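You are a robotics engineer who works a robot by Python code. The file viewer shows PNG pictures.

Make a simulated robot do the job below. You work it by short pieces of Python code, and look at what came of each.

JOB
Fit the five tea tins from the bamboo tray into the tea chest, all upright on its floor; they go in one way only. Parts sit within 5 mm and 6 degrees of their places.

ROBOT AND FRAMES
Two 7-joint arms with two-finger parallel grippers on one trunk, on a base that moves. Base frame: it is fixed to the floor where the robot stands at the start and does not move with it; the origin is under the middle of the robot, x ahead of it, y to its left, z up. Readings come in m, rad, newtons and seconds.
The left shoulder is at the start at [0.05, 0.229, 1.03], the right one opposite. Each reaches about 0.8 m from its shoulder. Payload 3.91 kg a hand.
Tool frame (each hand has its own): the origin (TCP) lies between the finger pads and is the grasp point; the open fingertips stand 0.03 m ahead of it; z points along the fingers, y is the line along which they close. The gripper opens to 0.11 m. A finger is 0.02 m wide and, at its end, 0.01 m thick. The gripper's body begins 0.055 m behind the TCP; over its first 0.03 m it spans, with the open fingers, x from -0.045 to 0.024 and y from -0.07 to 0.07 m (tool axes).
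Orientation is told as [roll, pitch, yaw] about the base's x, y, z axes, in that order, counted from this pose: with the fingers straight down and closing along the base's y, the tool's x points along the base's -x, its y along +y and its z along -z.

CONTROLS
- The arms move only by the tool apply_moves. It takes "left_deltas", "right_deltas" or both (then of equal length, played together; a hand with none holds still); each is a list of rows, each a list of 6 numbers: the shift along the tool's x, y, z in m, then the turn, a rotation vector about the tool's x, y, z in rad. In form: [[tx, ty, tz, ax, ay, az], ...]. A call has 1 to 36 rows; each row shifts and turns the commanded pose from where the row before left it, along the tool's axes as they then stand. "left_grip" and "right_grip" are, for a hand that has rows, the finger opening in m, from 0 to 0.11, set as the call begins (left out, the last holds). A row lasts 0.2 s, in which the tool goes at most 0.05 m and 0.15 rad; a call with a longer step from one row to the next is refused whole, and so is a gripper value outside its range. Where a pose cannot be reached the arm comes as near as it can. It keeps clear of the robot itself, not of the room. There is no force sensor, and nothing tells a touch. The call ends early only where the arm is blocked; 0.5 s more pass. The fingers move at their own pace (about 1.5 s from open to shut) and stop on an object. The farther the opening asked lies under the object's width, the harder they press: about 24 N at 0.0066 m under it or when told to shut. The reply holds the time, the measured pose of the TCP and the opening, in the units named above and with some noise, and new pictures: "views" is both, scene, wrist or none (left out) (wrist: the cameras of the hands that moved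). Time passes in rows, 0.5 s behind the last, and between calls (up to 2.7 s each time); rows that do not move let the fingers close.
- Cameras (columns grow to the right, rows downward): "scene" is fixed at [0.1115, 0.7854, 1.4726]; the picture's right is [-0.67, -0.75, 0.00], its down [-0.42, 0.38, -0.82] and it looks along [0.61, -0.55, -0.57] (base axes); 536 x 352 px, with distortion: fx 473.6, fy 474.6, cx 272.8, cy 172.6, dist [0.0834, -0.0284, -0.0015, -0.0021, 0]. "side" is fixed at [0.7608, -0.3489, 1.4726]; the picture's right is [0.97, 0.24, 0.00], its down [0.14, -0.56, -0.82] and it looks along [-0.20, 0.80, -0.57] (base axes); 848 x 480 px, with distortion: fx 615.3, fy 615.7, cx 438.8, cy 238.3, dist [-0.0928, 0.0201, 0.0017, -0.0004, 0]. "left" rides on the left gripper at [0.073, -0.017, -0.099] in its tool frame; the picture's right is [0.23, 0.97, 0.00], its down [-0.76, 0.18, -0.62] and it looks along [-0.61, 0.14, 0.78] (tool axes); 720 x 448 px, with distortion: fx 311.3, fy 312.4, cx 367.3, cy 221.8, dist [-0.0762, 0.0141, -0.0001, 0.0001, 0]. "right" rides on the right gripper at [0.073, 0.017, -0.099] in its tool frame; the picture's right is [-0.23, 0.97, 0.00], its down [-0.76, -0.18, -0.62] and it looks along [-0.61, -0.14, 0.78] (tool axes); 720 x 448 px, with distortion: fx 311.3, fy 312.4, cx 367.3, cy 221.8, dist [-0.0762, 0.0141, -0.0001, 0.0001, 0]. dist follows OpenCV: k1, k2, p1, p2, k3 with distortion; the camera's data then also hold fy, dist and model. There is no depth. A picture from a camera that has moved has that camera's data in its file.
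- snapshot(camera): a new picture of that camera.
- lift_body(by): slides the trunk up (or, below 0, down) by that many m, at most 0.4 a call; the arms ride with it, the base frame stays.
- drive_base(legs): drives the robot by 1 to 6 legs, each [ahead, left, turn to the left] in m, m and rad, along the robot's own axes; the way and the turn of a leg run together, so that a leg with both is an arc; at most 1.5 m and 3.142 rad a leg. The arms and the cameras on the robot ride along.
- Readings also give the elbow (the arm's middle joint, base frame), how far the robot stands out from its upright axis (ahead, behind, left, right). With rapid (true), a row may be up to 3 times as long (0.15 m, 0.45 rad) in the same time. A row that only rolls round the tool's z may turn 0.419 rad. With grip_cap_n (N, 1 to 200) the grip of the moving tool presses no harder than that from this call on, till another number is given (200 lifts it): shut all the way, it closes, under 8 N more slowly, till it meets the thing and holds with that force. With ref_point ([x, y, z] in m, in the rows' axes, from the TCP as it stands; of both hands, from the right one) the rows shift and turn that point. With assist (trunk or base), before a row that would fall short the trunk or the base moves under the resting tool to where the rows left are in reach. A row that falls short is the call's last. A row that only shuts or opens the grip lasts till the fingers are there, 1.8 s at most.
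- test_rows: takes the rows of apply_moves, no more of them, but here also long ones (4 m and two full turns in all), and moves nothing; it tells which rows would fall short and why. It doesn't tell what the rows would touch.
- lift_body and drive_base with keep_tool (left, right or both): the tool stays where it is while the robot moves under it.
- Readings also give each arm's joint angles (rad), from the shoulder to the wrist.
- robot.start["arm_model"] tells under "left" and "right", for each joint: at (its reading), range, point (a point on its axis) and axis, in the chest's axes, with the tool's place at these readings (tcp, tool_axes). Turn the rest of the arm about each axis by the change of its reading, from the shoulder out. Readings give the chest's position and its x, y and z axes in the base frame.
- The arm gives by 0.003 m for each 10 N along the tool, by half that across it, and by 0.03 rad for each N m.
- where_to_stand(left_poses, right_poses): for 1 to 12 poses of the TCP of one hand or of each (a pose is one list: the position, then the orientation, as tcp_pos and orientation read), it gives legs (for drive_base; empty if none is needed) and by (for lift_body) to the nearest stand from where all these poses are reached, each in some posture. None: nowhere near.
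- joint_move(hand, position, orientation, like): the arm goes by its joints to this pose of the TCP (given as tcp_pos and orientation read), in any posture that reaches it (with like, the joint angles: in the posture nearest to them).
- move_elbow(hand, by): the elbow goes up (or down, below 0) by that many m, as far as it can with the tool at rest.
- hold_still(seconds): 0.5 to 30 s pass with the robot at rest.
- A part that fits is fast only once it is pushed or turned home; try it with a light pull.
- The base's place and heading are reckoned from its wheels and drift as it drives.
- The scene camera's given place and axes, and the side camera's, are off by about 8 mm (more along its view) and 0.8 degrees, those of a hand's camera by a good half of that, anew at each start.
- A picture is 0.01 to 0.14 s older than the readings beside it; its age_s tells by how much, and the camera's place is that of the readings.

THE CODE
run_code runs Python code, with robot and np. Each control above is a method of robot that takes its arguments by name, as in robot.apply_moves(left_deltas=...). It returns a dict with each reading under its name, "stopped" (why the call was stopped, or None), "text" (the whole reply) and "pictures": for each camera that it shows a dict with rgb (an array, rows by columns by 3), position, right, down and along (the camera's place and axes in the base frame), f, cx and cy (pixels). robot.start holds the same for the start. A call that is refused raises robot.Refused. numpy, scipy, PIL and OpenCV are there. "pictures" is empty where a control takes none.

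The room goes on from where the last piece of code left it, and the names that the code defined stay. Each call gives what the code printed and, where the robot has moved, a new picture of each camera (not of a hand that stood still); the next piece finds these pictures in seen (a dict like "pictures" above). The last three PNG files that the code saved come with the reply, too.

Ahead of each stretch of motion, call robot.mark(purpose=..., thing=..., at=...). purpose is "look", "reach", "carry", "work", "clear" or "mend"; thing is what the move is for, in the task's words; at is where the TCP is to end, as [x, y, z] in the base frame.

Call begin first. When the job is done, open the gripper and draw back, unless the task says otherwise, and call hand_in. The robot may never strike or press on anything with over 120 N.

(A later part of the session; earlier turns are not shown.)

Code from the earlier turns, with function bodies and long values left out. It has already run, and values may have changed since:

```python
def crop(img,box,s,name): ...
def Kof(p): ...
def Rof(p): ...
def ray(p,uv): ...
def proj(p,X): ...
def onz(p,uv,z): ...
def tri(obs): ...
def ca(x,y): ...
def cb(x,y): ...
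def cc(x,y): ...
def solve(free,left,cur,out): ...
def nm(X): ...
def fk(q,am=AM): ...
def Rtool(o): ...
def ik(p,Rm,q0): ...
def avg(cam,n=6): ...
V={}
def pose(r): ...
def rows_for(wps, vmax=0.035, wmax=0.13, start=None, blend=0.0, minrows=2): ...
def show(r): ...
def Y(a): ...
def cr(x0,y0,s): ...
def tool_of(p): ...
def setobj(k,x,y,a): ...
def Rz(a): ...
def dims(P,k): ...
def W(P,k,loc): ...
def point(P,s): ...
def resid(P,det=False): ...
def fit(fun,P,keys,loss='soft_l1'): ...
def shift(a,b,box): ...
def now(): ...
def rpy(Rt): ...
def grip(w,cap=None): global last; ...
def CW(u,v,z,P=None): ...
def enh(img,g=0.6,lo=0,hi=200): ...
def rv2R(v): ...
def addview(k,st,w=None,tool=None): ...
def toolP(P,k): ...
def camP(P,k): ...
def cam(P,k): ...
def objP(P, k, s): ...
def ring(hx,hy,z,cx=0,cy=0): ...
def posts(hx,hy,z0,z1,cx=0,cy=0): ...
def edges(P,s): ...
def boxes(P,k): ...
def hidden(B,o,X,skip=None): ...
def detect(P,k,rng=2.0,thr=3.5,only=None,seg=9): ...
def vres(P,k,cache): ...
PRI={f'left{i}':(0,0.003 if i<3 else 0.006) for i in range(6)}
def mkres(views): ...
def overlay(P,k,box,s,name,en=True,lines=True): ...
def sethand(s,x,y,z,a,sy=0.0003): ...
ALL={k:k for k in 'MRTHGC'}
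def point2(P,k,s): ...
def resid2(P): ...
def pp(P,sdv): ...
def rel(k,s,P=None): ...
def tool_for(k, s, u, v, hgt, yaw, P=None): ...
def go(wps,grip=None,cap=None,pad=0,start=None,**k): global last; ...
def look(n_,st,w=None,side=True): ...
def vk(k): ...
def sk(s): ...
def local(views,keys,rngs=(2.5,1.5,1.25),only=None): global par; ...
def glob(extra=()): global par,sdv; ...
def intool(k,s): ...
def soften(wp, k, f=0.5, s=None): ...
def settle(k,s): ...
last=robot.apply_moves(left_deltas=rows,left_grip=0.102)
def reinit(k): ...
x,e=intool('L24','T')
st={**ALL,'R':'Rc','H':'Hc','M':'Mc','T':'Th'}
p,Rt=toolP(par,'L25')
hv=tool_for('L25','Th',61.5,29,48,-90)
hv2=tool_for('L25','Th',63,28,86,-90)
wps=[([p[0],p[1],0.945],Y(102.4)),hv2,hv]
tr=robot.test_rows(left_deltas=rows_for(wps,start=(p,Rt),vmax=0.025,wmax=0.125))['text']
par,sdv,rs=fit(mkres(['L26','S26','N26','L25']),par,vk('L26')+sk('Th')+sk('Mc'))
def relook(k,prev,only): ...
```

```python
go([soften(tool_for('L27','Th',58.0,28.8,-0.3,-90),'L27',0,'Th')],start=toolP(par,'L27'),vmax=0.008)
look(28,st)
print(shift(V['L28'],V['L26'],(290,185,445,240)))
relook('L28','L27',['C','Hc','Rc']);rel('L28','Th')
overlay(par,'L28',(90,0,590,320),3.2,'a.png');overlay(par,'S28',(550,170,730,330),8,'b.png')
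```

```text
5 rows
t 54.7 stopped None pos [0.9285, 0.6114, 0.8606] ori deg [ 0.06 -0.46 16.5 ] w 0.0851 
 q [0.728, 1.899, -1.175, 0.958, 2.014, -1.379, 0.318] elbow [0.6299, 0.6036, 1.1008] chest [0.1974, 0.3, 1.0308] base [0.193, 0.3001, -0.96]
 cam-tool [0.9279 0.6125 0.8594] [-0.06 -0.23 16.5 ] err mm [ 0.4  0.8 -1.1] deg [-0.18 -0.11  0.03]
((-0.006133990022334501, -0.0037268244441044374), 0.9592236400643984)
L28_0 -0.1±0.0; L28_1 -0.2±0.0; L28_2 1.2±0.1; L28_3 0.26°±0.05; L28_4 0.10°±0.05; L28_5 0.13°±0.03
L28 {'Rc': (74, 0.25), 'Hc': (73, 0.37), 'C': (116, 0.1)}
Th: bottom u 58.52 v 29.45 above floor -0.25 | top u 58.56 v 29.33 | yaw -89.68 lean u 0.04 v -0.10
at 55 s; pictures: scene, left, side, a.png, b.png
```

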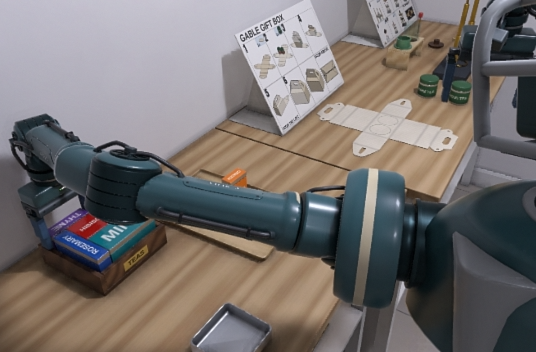

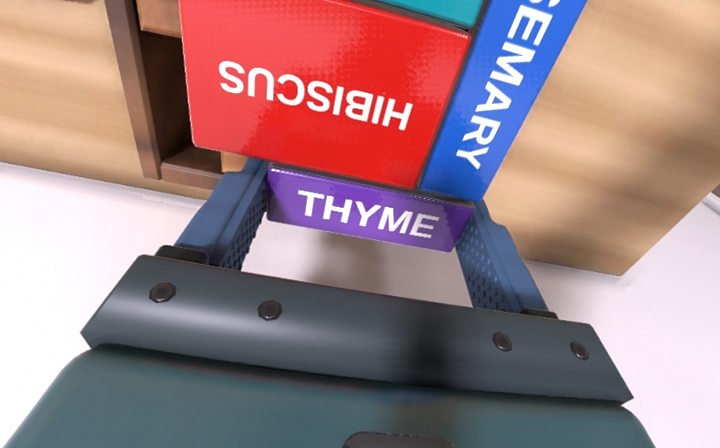

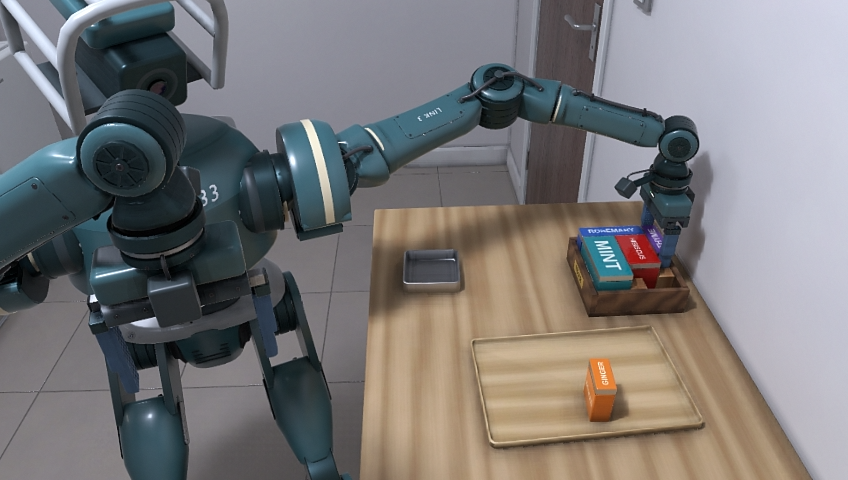

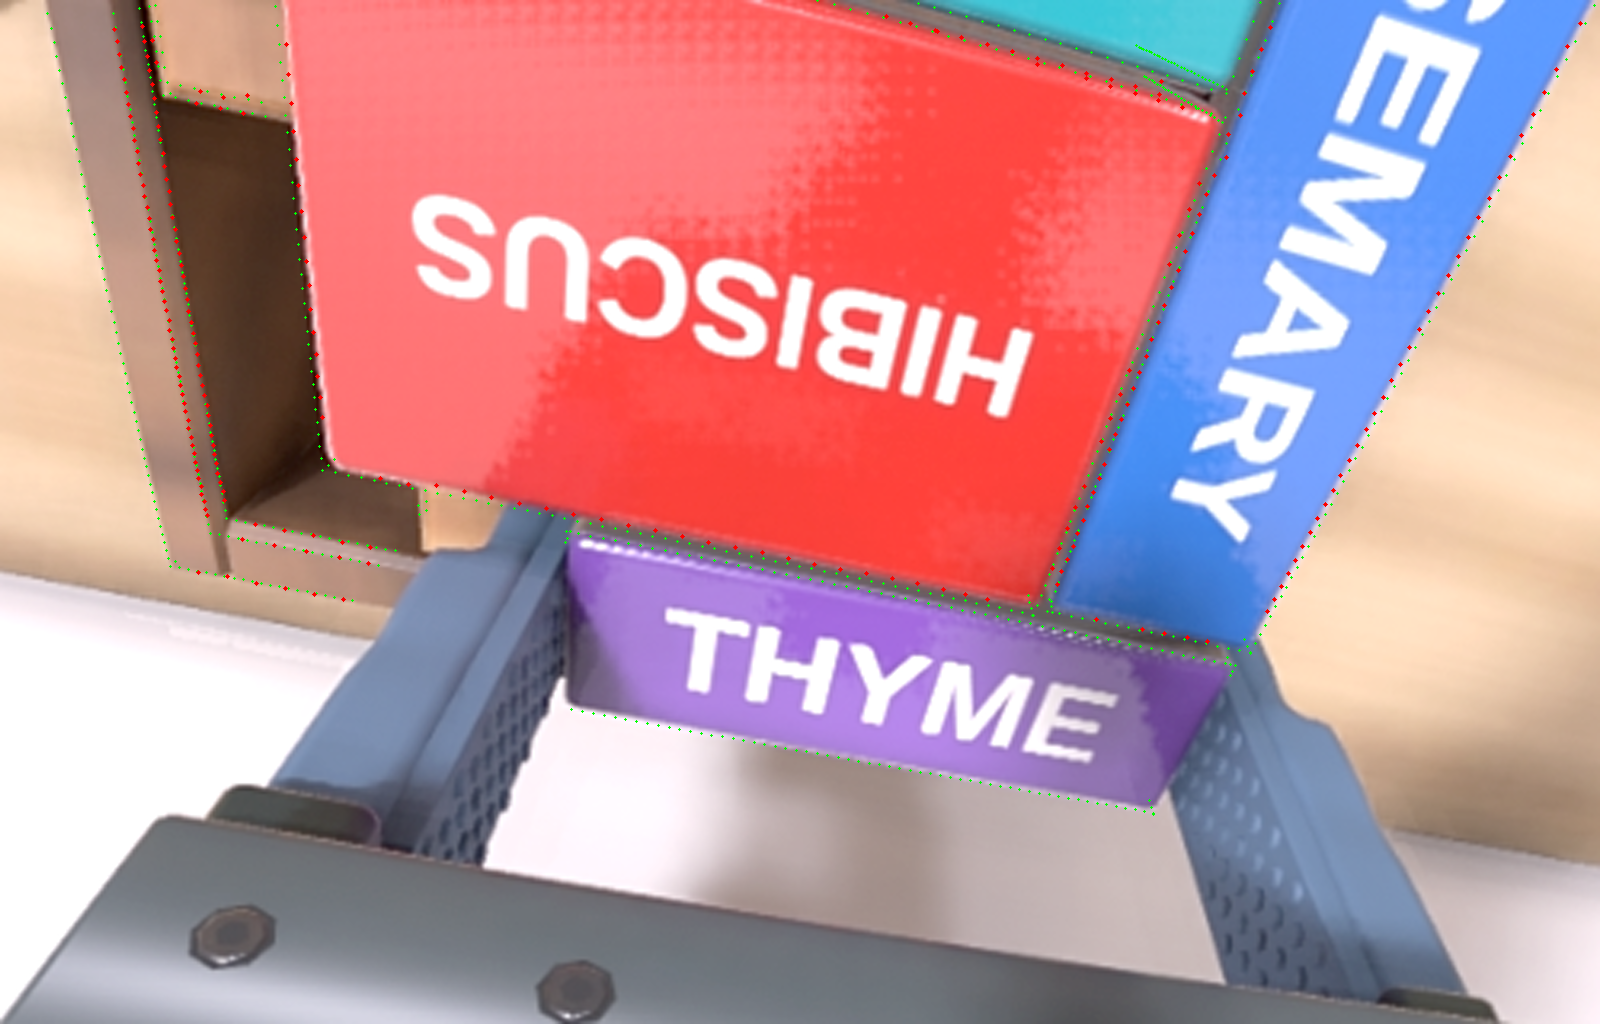

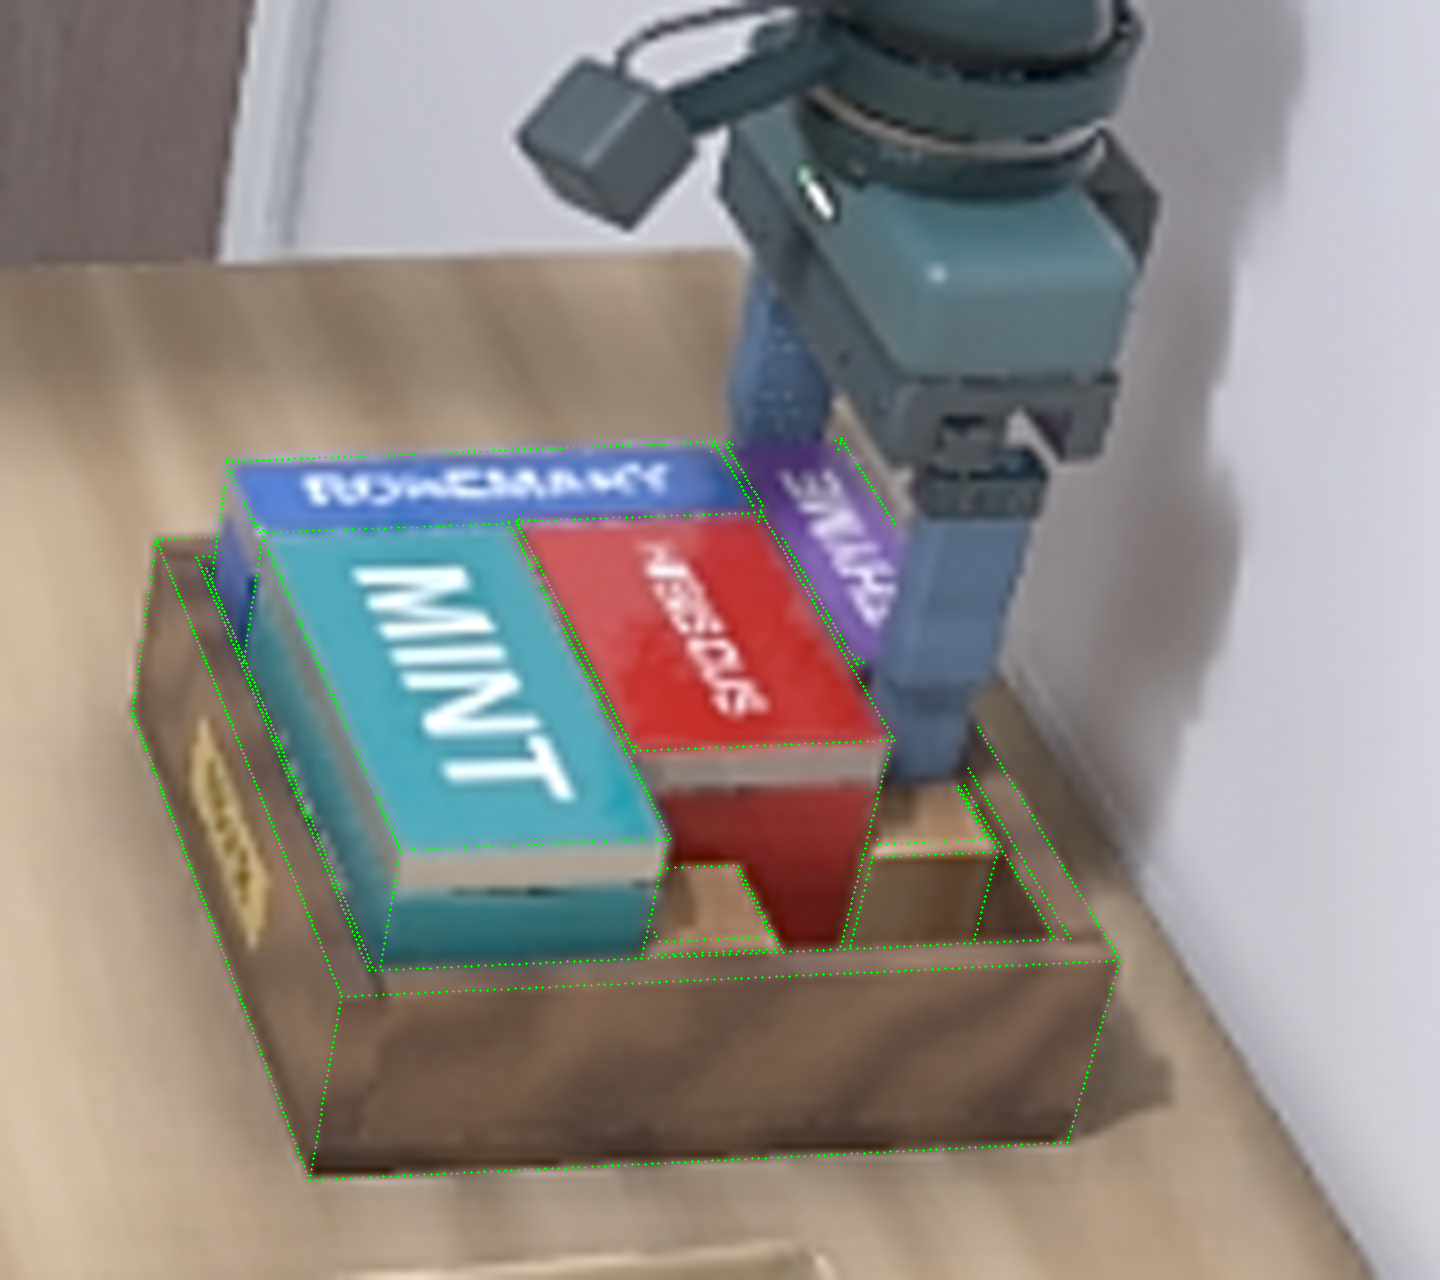

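```python
settle('L28','Th')
p,Rt=now()
robot.mark(purpose="clear",thing="thyme tea tin",at=[float(p[0]),float(p[1]),0.91])
grip(0.097)
st={**ALL,'R':'Rc','H':'Hc','M':'Mc','T':'Tc'}
look(29,st)
gG=W(par,'G',[0,0,0.8545]);aG=np.degrees(par['Ga'])-90
robot.mark(purpose="reach",thing="ginger tea tin",at=[float(x) for x in gG])
wps=[([p[0],p[1],0.927],Y(16.5)),([gG[0]+0.005,gG[1]+0.02,0.92],Y(aG)),([gG[0],gG[1],0.90],Y(aG))]
tr=robot.test_rows(left_deltas=rows_for(wps,start=now(),vmax=0.033))['text'];print(tr)
if 'every row' in tr:
    go(wps,vmax=0.033)
    look(30,st)
    reinit('L30')
    local(['L30'],vk('L30'),rngs=(4.5,3,1.5,1.25),only=['G','C']);intool('L30','G')
    overlay(par,'L30',(220,0,720,320),3.2,'a.png');overlay(par,'S30',(550,200,720,370),7,'b.png')
```

```text
t 55.2 stopped None pos [0.9284, 0.6115, 0.8607] ori deg [ 0.06 -0.46 16.5 ] w 0.0972 
 q [0.728, 1.899, -1.175, 0.958, 2.014, -1.377, 0.318] elbow [0.6299, 0.6036, 1.1008] chest [0.1974, 0.3, 1.0308] base [0.193, 0.3001, -0.96]
 cam-tool [0.9279 0.6125 0.8595] [-0.06 -0.25 16.51]
every row is in reach
15 rows
t 58.6 stopped None pos [0.8417, 0.2702, 0.8996] ori deg [ 0.4  -0.17 12.38] w 0.0972 
 q [-0.276, 1.878, 0.185, 1.628, 1.857, -1.461, 1.288] elbow [0.683, 0.5209, 1.1196] chest [0.197, 0.2991, 1.0303] base [0.193, 0.3001, -0.96]
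 cam-tool [0.8403 0.2705 0.8992] [ 0.34 -0.06 12.4 ] err mm [-0.3 -0.4 -0.8] deg [ 0.34 -0.06  0.18]
L30_0 -0.8±0.1; L30_1 0.2±0.1; L30_2 0.9±0.2; L30_3 0.00°±0.05; L30_4 -0.05°±0.07; L30_5 -0.07°±0.03
L30 {'G': (56, 0.2), 'C': (71, 0.16)}
G in hand frame [  1.08  -0.25 -50.99] [89.89  0.33  0.11]
at 59 s; pictures: scene, left, side, a.png, b.png
```

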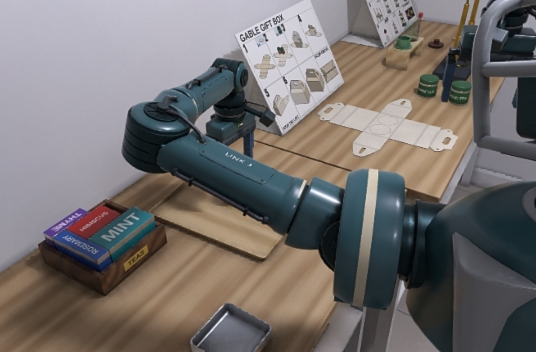

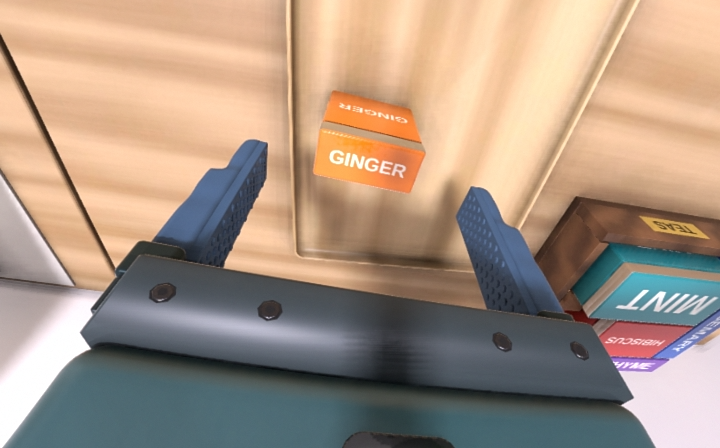

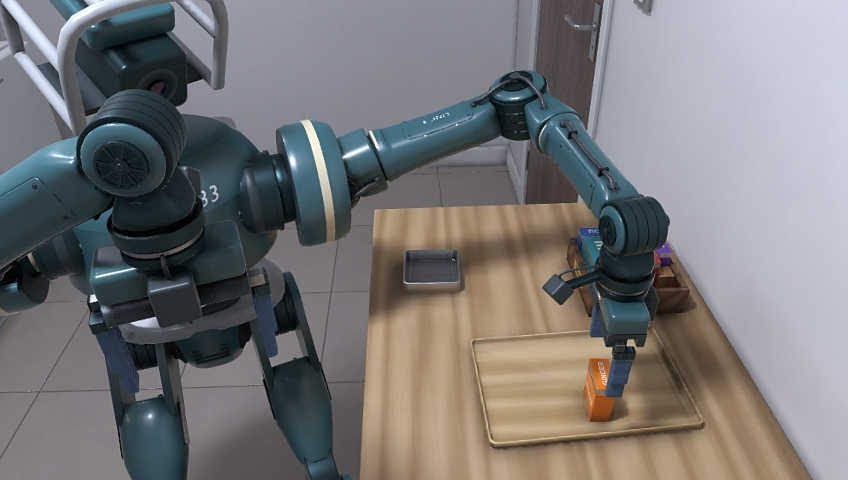

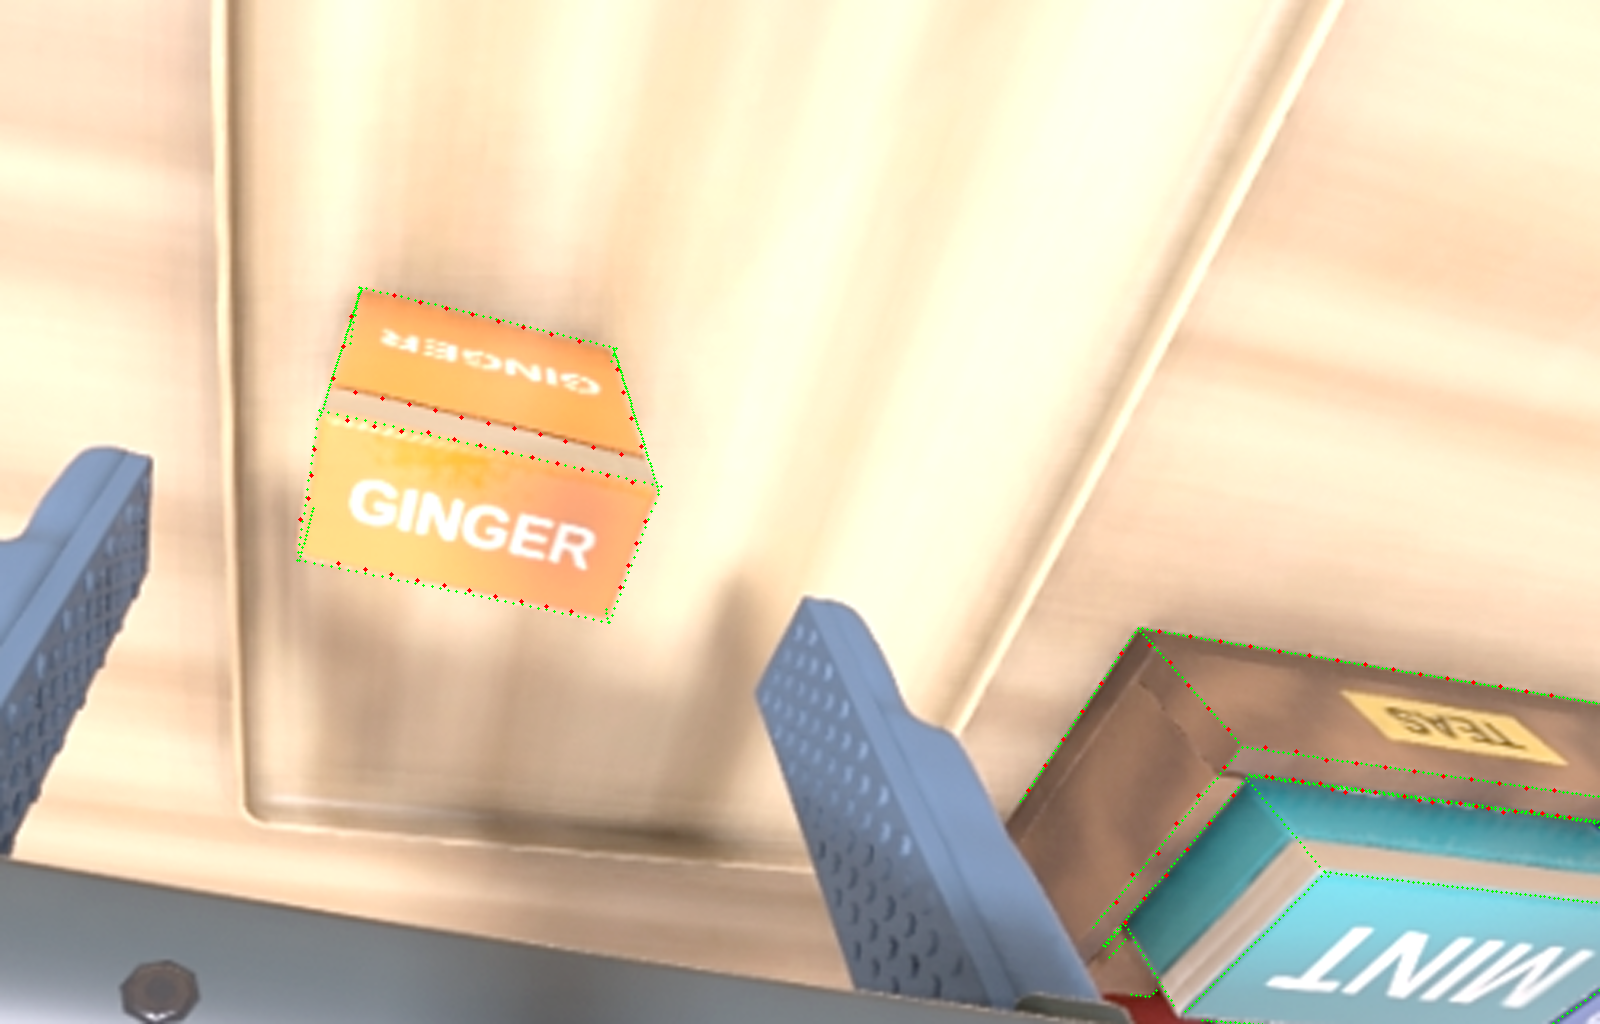

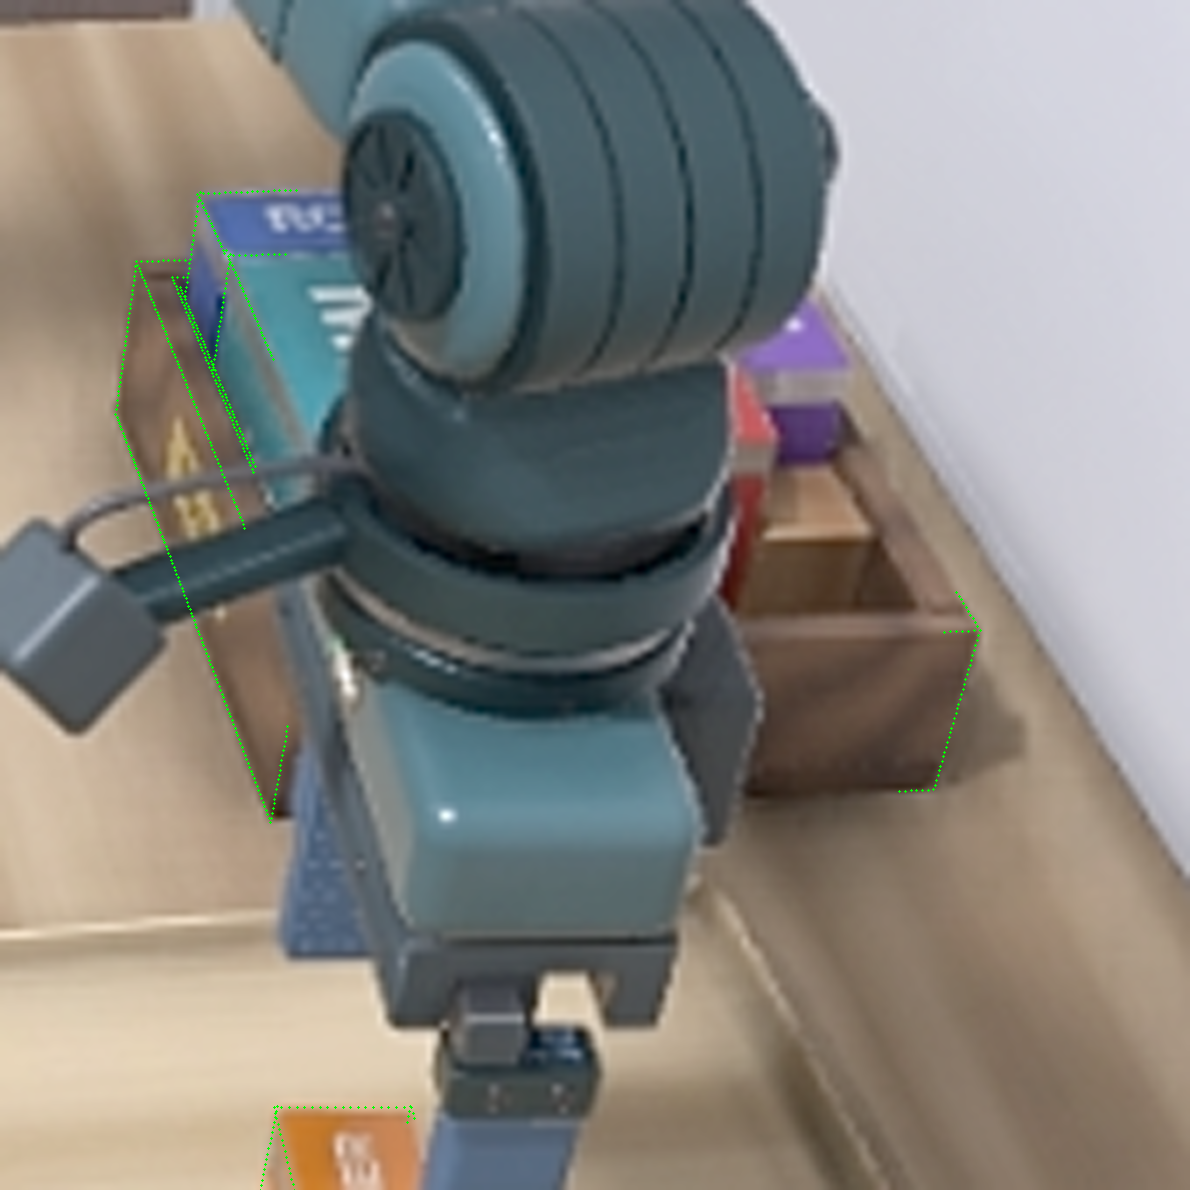

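```python
c26=cam(par,'L26')
print('wall u',[np.round((Rz(par['Ca']).T@(onz(c26,uv,par['ztab'])-CW(0,0,0)))[:2]*1e3) for uv in [(130,144),(590,236)]])
gG=W(par,'G',[0,0,0.8545])
go([([gG[0],gG[1],0.882],Y(aG)),(gG,Y(aG))],start=toolP(par,'L30'),grip=0.072,vmax=0.016)
look(31,st)
reinit('L31')
local(['L31'],vk('L31'),rngs=(4.5,3,1.5,1.25),only=['G','C']);x,e=intool('L31','G')
overlay(par,'L31',(220,0,720,320),3.2,'c.png')
if abs(x[0])<0.002 and abs(x[1])<0.0025 and -0.008<x[2]<-0.003:
    grip(0.046)
    sethand('Gh',x[0],0.0001,x[2],90)
    st={**st,'G':'Gh'}
    look(32,st)
    for i in range(6): par[f'L32_{i}']=par[f'L31_{i}']+((V['L31']['tool'][0]-V['L32']['tool'][0])[i] if i<3 else 0)
    local(['L32'],vk('L32')+sk('Gh'),rngs=(4,2.5,1.5,1.25),only=['Gh','C'])
    robot.mark(purpose="carry",thing="ginger tea tin",at=[float(x) for x in CW(0.0435,-0.058,0.861)])
    p,Rt=toolP(par,'L32')
    hv=tool_for('L32','Gh',43,-62,48,180);hv2=tool_for('L32','Gh',42,-66,66,180)
    wps=[([p[0],p[1],0.925],Y(12.3)),hv2,hv]
    tr=robot.test_rows(left_deltas=rows_for(wps,start=(p,Rt),vmax=0.025,wmax=0.125))['text'];print(tr,wps)
```

```text
wall u [array([ 132., -157.]), array([131., 282.])]
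5 rows
t 59.9 stopped None pos [0.8423, 0.2678, 0.855] ori deg [-0.4  -0.06 12.09] w 0.0722 
 q [-0.372, 1.848, 0.175, 1.639, 1.82, -1.346, 1.286] elbow [0.6847, 0.5189, 1.1044] chest [0.197, 0.299, 1.0303] base [0.193, 0.3001, -0.96]
 cam-tool [0.8414 0.2688 0.8545] [-0.19 -0.   12.09] err mm [ 0.8 -2.1  0. ] deg [-0.19 -0.   -0.13]
L31_0 -0.4±0.1; L31_1 0.4±0.1; L31_2 0.3±0.2; L31_3 -0.14°±0.04; L31_4 0.02°±0.06; L31_5 -0.03°±0.03
L31 {'G': (73, 0.27), 'C': (54, 0.11)}
G in hand frame [-0.03  1.8  -5.72] [ 9.016e+01 -3.200e-01 -5.000e-02]
t 60.6 stopped None pos [0.8423, 0.2677, 0.8551] ori deg [-0.4  -0.06 12.09] w 0.0559 
 q [-0.372, 1.848, 0.176, 1.639, 1.82, -1.346, 1.286] elbow [0.6847, 0.5189, 1.1044] chest [0.197, 0.2991, 1.0303] base [0.193, 0.3001, -0.96]
 cam-tool [0.8414 0.2687 0.8547] [-2.100e-01 -1.000e-02  1.208e+01]
L32_0 -0.1±0.3; L32_1 0.1±0.4; L32_2 -0.1±0.3; L32_3 -0.02°±0.07; L32_4 -0.02°±0.08; L32_5 0.02°±0.06; Ghx 0.6±0.1; Ghy 0.4±0.2; Ghz -6.9±0.2; Gha 89.87°±0.15; Ghr 0.14°±0.20; Ghp 0.12°±0.08
L32 {'Gh': (60, 0.08), 'C': (54, 0.07)}
every row is in reach [([np.float64(0.8413197355364241), np.float64(0.2688149527785802), 0.925], [0, 0, 0.21467549799530256]), (array([0.93972566, 0.51585365, 0.92850466]), array([-0.00249224, -0.00206956,  1.85864452])), (array([0.93955857, 0.51997337, 0.91050466]), array([-0.00249224, -0.00206956,  1.85864452]))]
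at 61 s; pictures: scene, left, side, c.png
```

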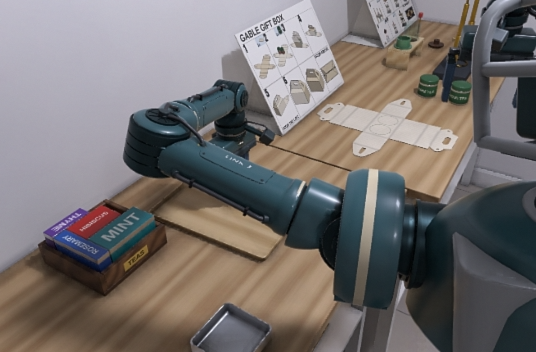

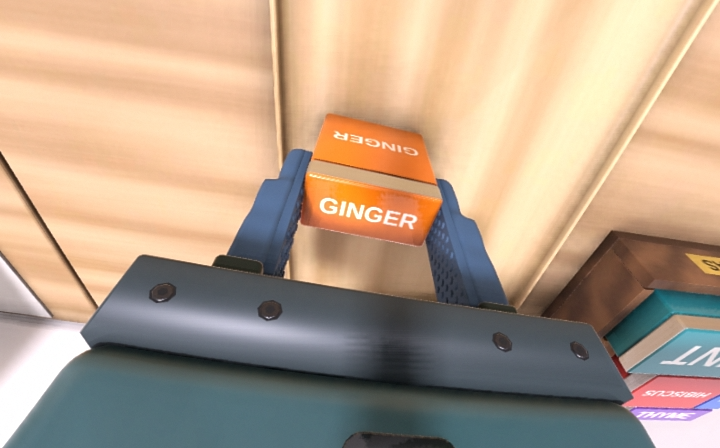

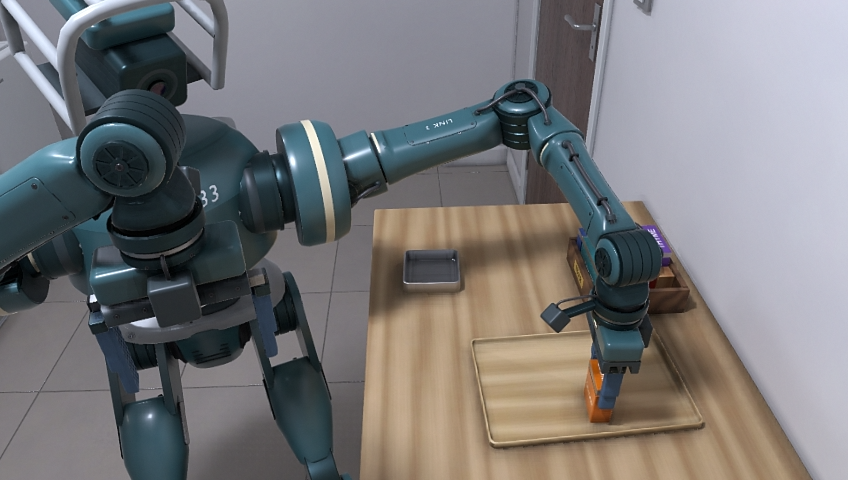

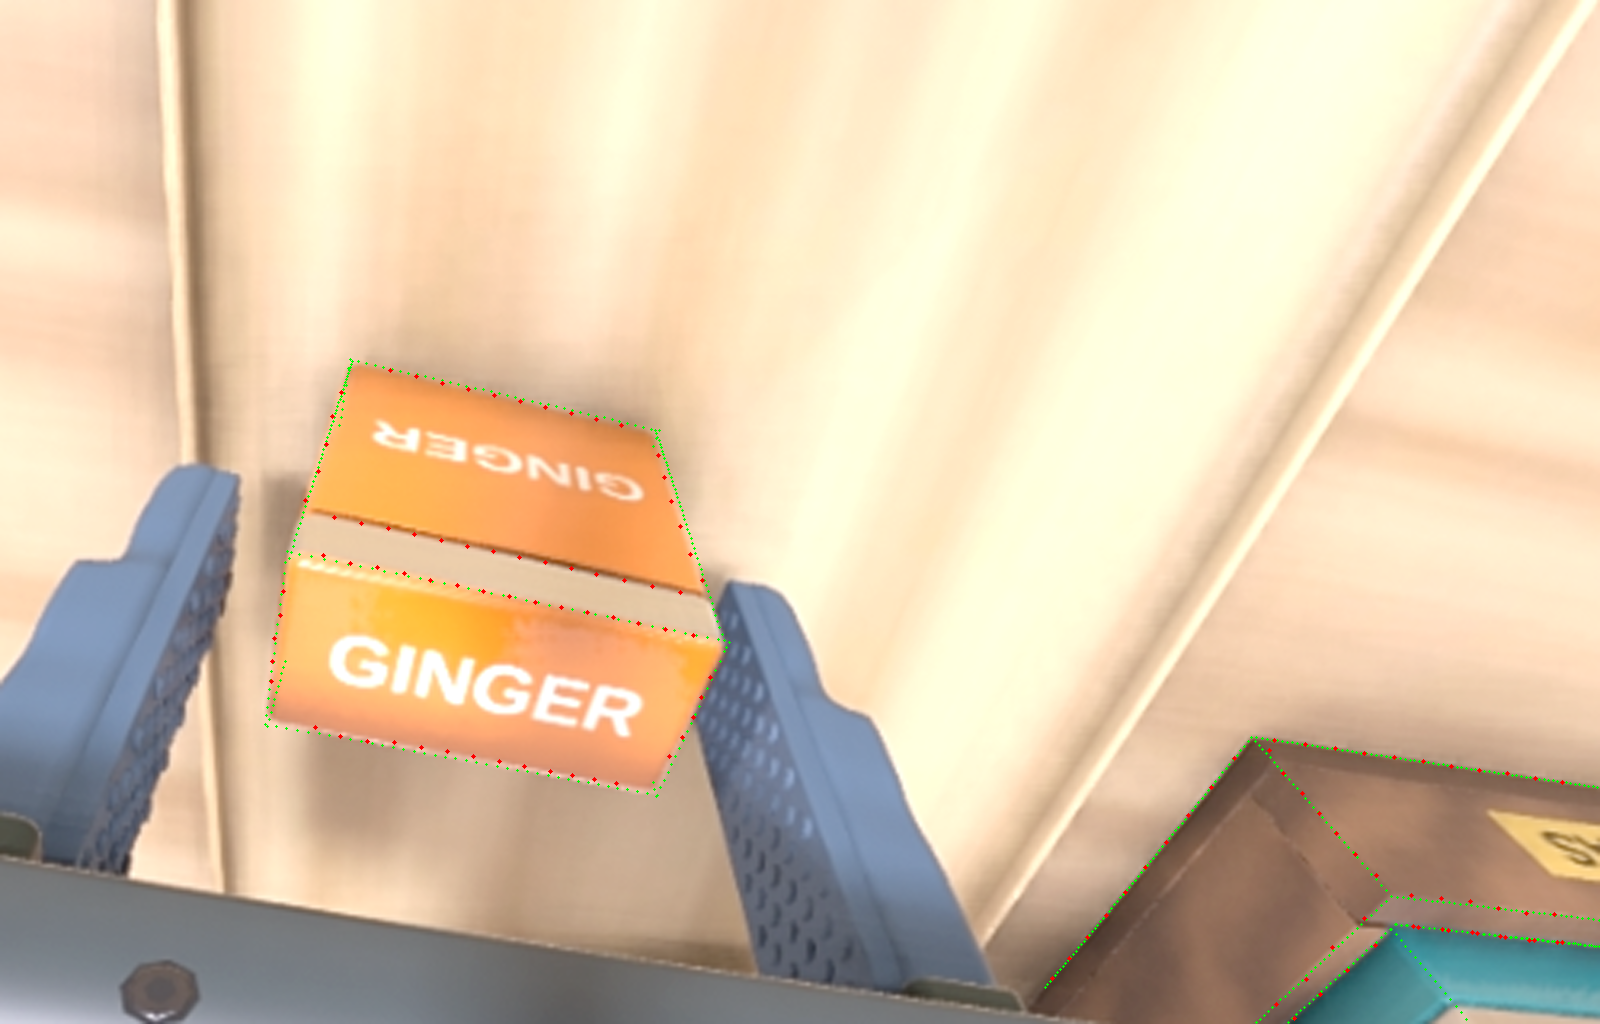

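```python
wps=[([p[0],p[1],0.93],Y(12.3)),tool_for('L32','Gh',42,-67,78,180),tool_for('L32','Gh',43,-62,48,180)]
go(wps,start=(p,Rt),vmax=0.025,wmax=0.125)
look(33,st)
reinit('L33')
for i in range(3): par[f'L33_{i}']*=0.5
local(['L33'],vk('L33'),rngs=(4,2.5,1.5,1.25),only=['C','Hc','Mc','Tc'])
for k in('L33','S33'): detect(par,k,rng=1.5,only=['Gh'])
PRI['Ghz']=(-0.0057,0.0004)
par,sdv,rs=fit(mkres(['L33','S33','L32']),par,vk('L33')+sk('Gh'));pp(par,sdv)
rel('L33','Gh')
overlay(par,'L33',(200,30,650,310),3.6,'a.png');overlay(par,'S33',(550,170,730,330),8,'b.png')
```

```text
19 rows
t 64.9 stopped None pos [0.941, 0.5209, 0.9108] ori deg [ -0.34  -0.29 106.23] w 0.0559 
 q [0.478, 1.873, -0.712, 1.058, 1.904, -1.518, 2.122] elbow [0.6451, 0.5798, 1.1103] chest [0.1958, 0.3, 1.0305] base [0.193, 0.3001, -0.96]
 cam-tool [0.9396 0.5204 0.9096] [ -0.19  -0.22 106.42] err mm [ 0.1  0.4 -0.9] deg [-0.05 -0.1  -0.08]
L33_0 0.6±0.1; L33_1 0.6±0.1; L33_2 1.2±0.2; L33_3 -0.08°±0.06; L33_4 0.05°±0.07; L33_5 -0.16°±0.04
L33 {'Mc': (37, 0.36), 'Tc': (9, 0.49), 'Hc': (9, 1.15), 'C': (122, 0.17)}
L33_0 0.7±0.1; L33_1 0.5±0.1; L33_2 1.3±0.2; L33_3 -0.08°±0.06; L33_4 0.05°±0.07; L33_5 -0.15°±0.04; Ghx 0.3±0.1; Ghy 0.4±0.2; Ghz -6.3±0.2; Gha 89.84°±0.13; Ghr -0.06°±0.19; Ghp 0.18°±0.06
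Gh: bottom u 44.24 v -61.62 above floor 48.93 | top u 44.02 v -61.59 | yaw 179.75 lean u -0.18 v 0.02
at 65 s; pictures: scene, left, side, a.png, b.png
```

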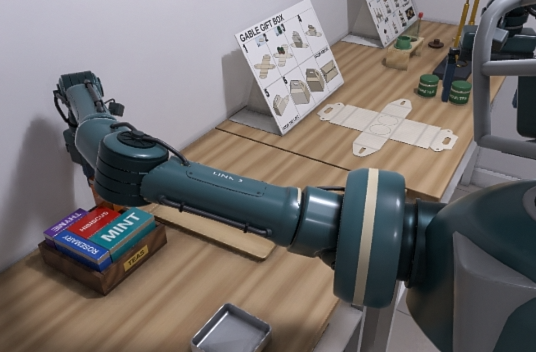

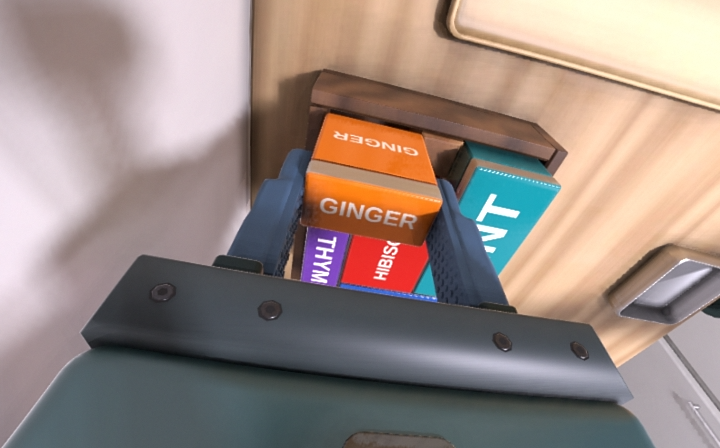

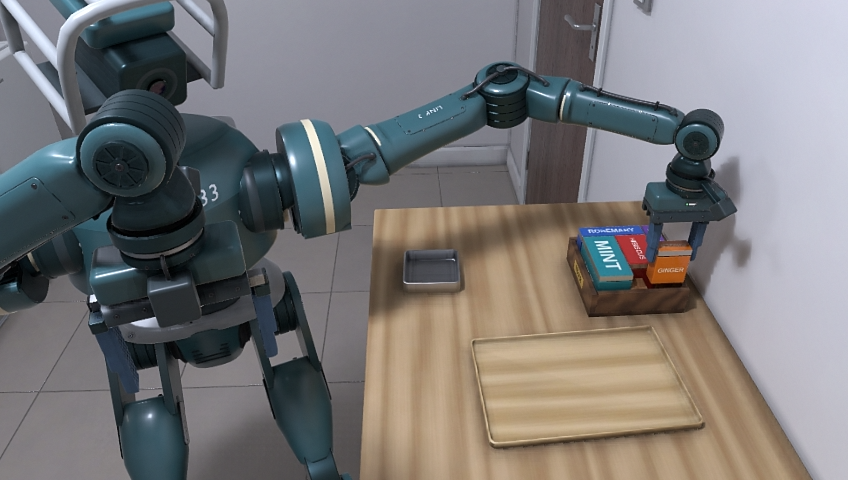

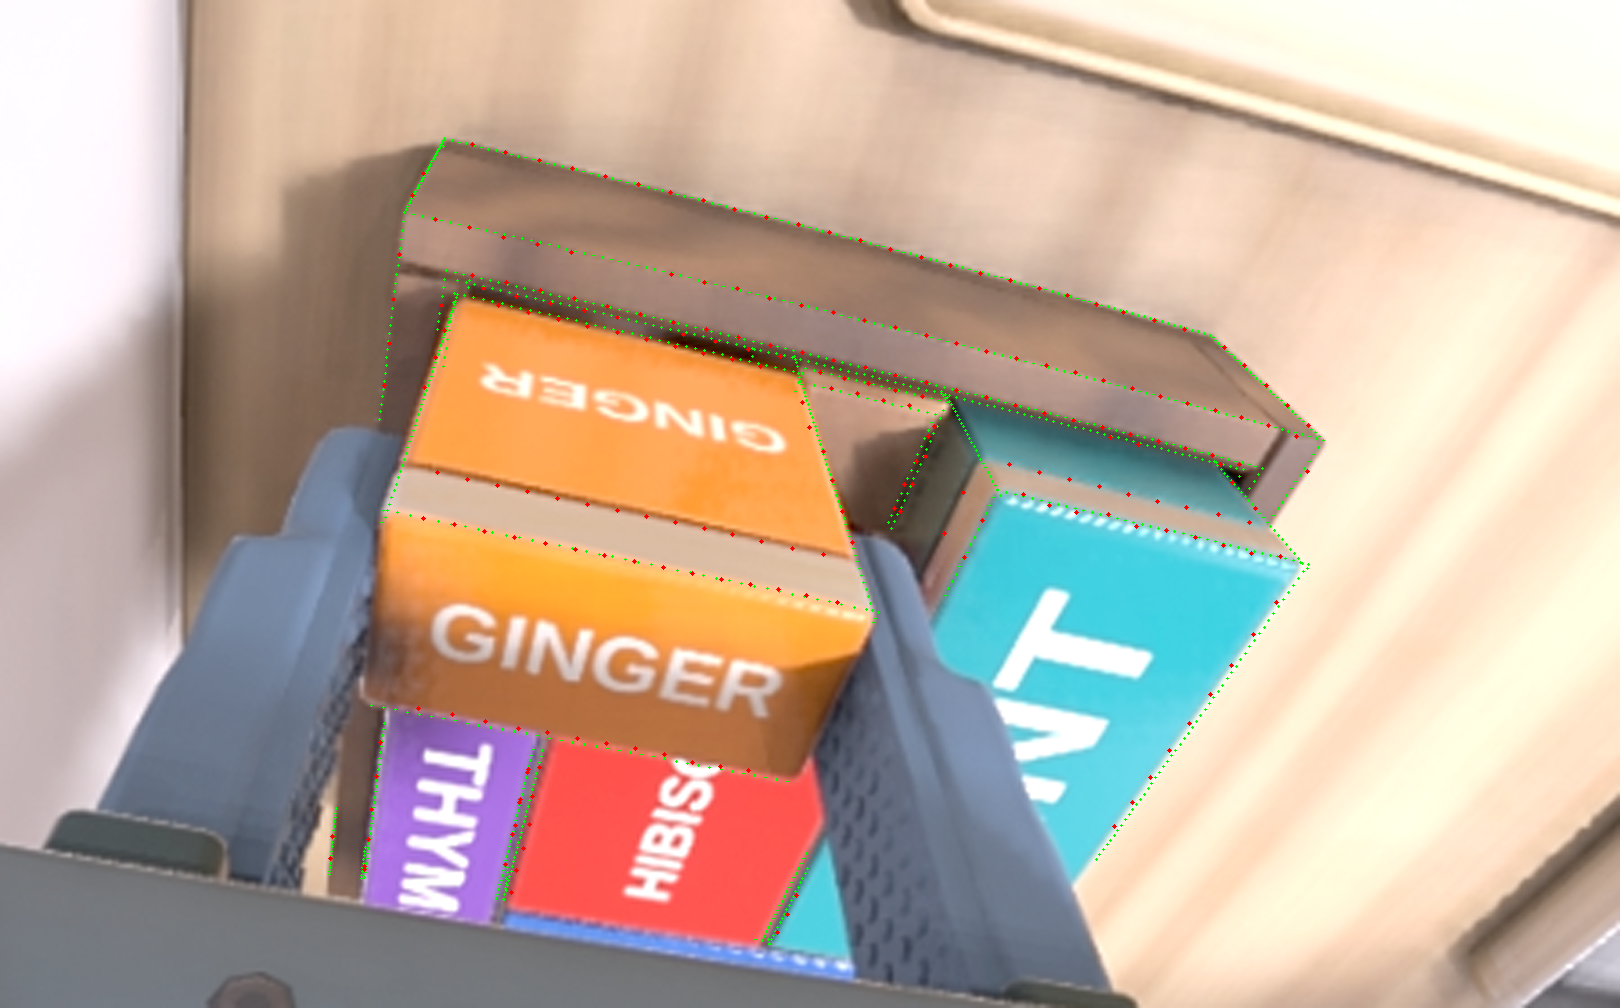

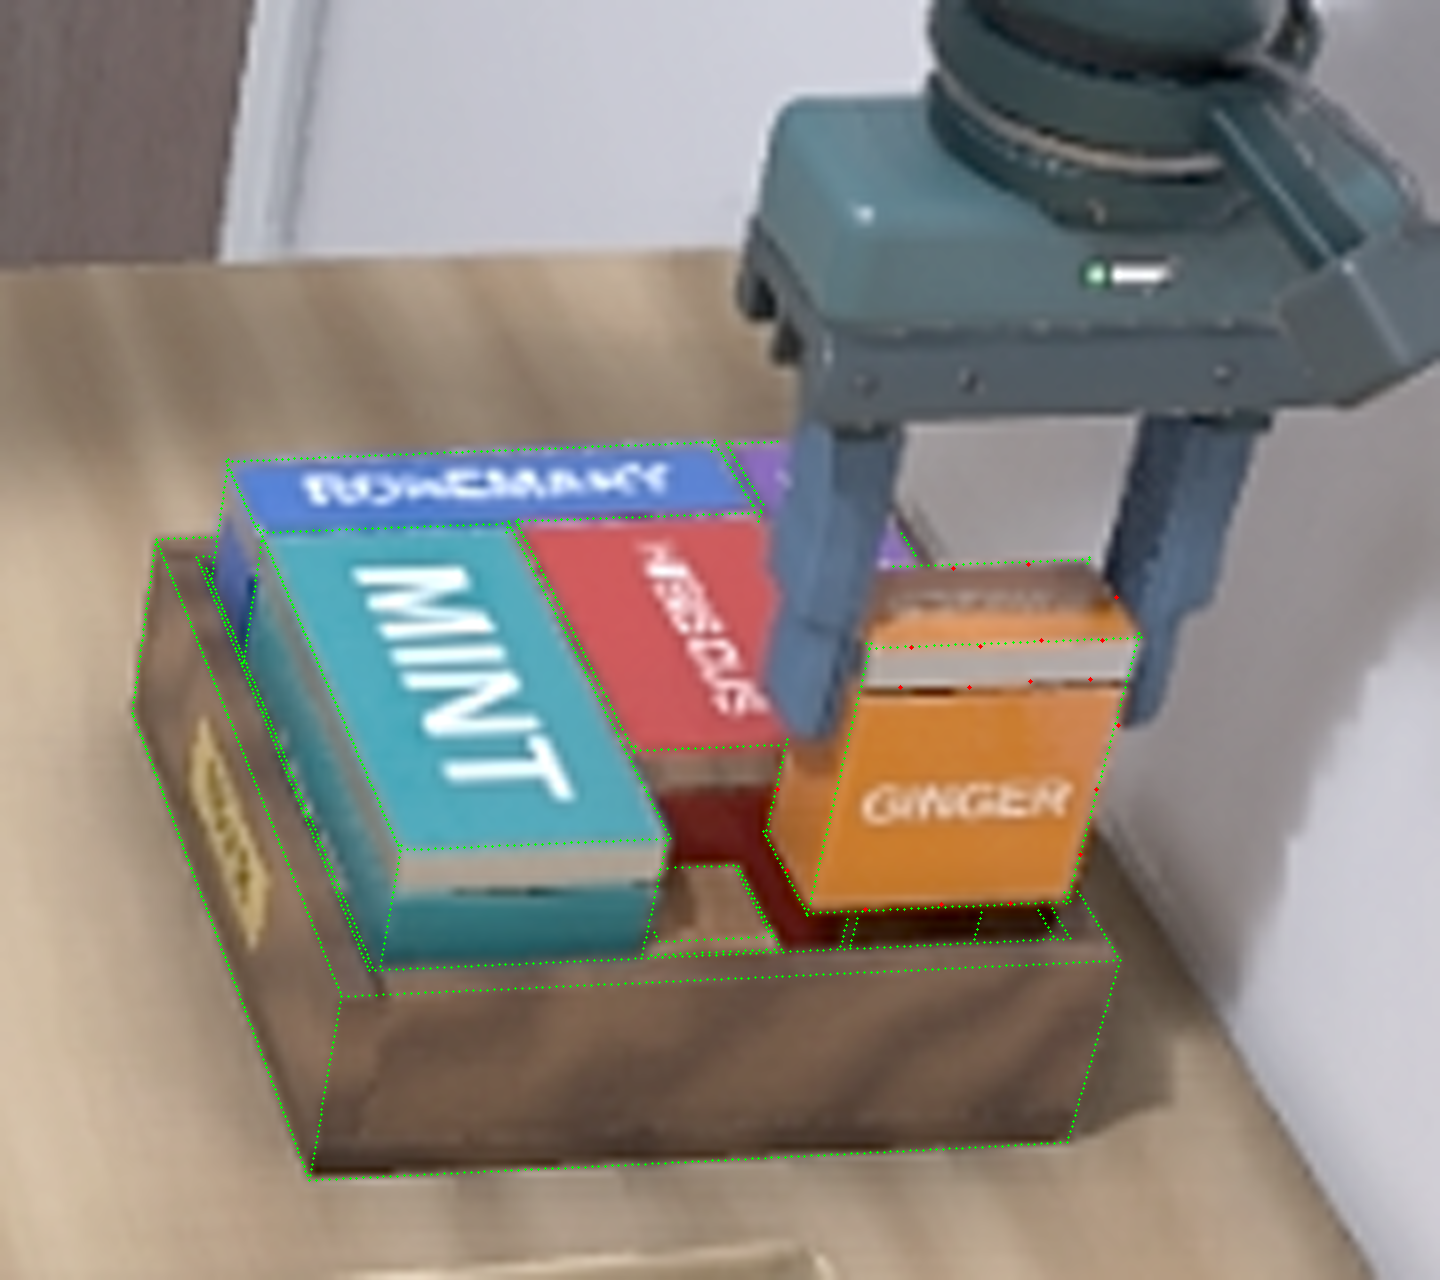

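```python
go([soften(tool_for('L33','Gh',43.5,-57.7,46,180),'L33',0,'Gh'),soften(tool_for('L33','Gh',43.5,-57.7,28,180),'L33',0,'Gh')],start=toolP(par,'L33'),vmax=0.006)
look(34,st)
print(shift(V['L34'],V['L33'],(315,190,425,235)))
relook('L34','L33',['C','Mc']);rel('L34','Gh')
overlay(par,'L34',(200,30,650,310),3.6,'a.png');overlay(par,'S34',(550,170,730,330),8,'b.png')
```

```text
6 rows
t 66.4 stopped None pos [0.94, 0.5254, 0.8912] ori deg [-6.000e-02 -1.700e-01  1.064e+02] w 0.0559 
 q [0.503, 1.862, -0.792, 1.065, 1.922, -1.468, 2.112] elbow [0.644, 0.5822, 1.1062] chest [0.1956, 0.2999, 1.0305] base [0.1929, 0.3001, -0.96]
 cam-tool [0.9402 0.5249 0.8893] [ -0.13  -0.15 106.43] err mm [ 1.6  0.4 -0.7] deg [-0.02  0.01  0.17]
((-0.062201776473926884, 0.5089217875181902), 0.9543883678648207)
L34_0 -0.5±0.1; L34_1 0.2±0.1; L34_2 1.7±0.2; L34_3 -0.03°±0.05; L34_4 0.13°±0.08; L34_5 -0.21°±0.04
L34 {'Mc': (39, 0.19), 'C': (131, 0.17)}
Gh: bottom u 44.69 v -57.40 above floor 28.98 | top u 44.61 v -57.37 | yaw 179.70 lean u -0.06 v 0.03
at 66 s; pictures: scene, left, side, a.png, b.png
```

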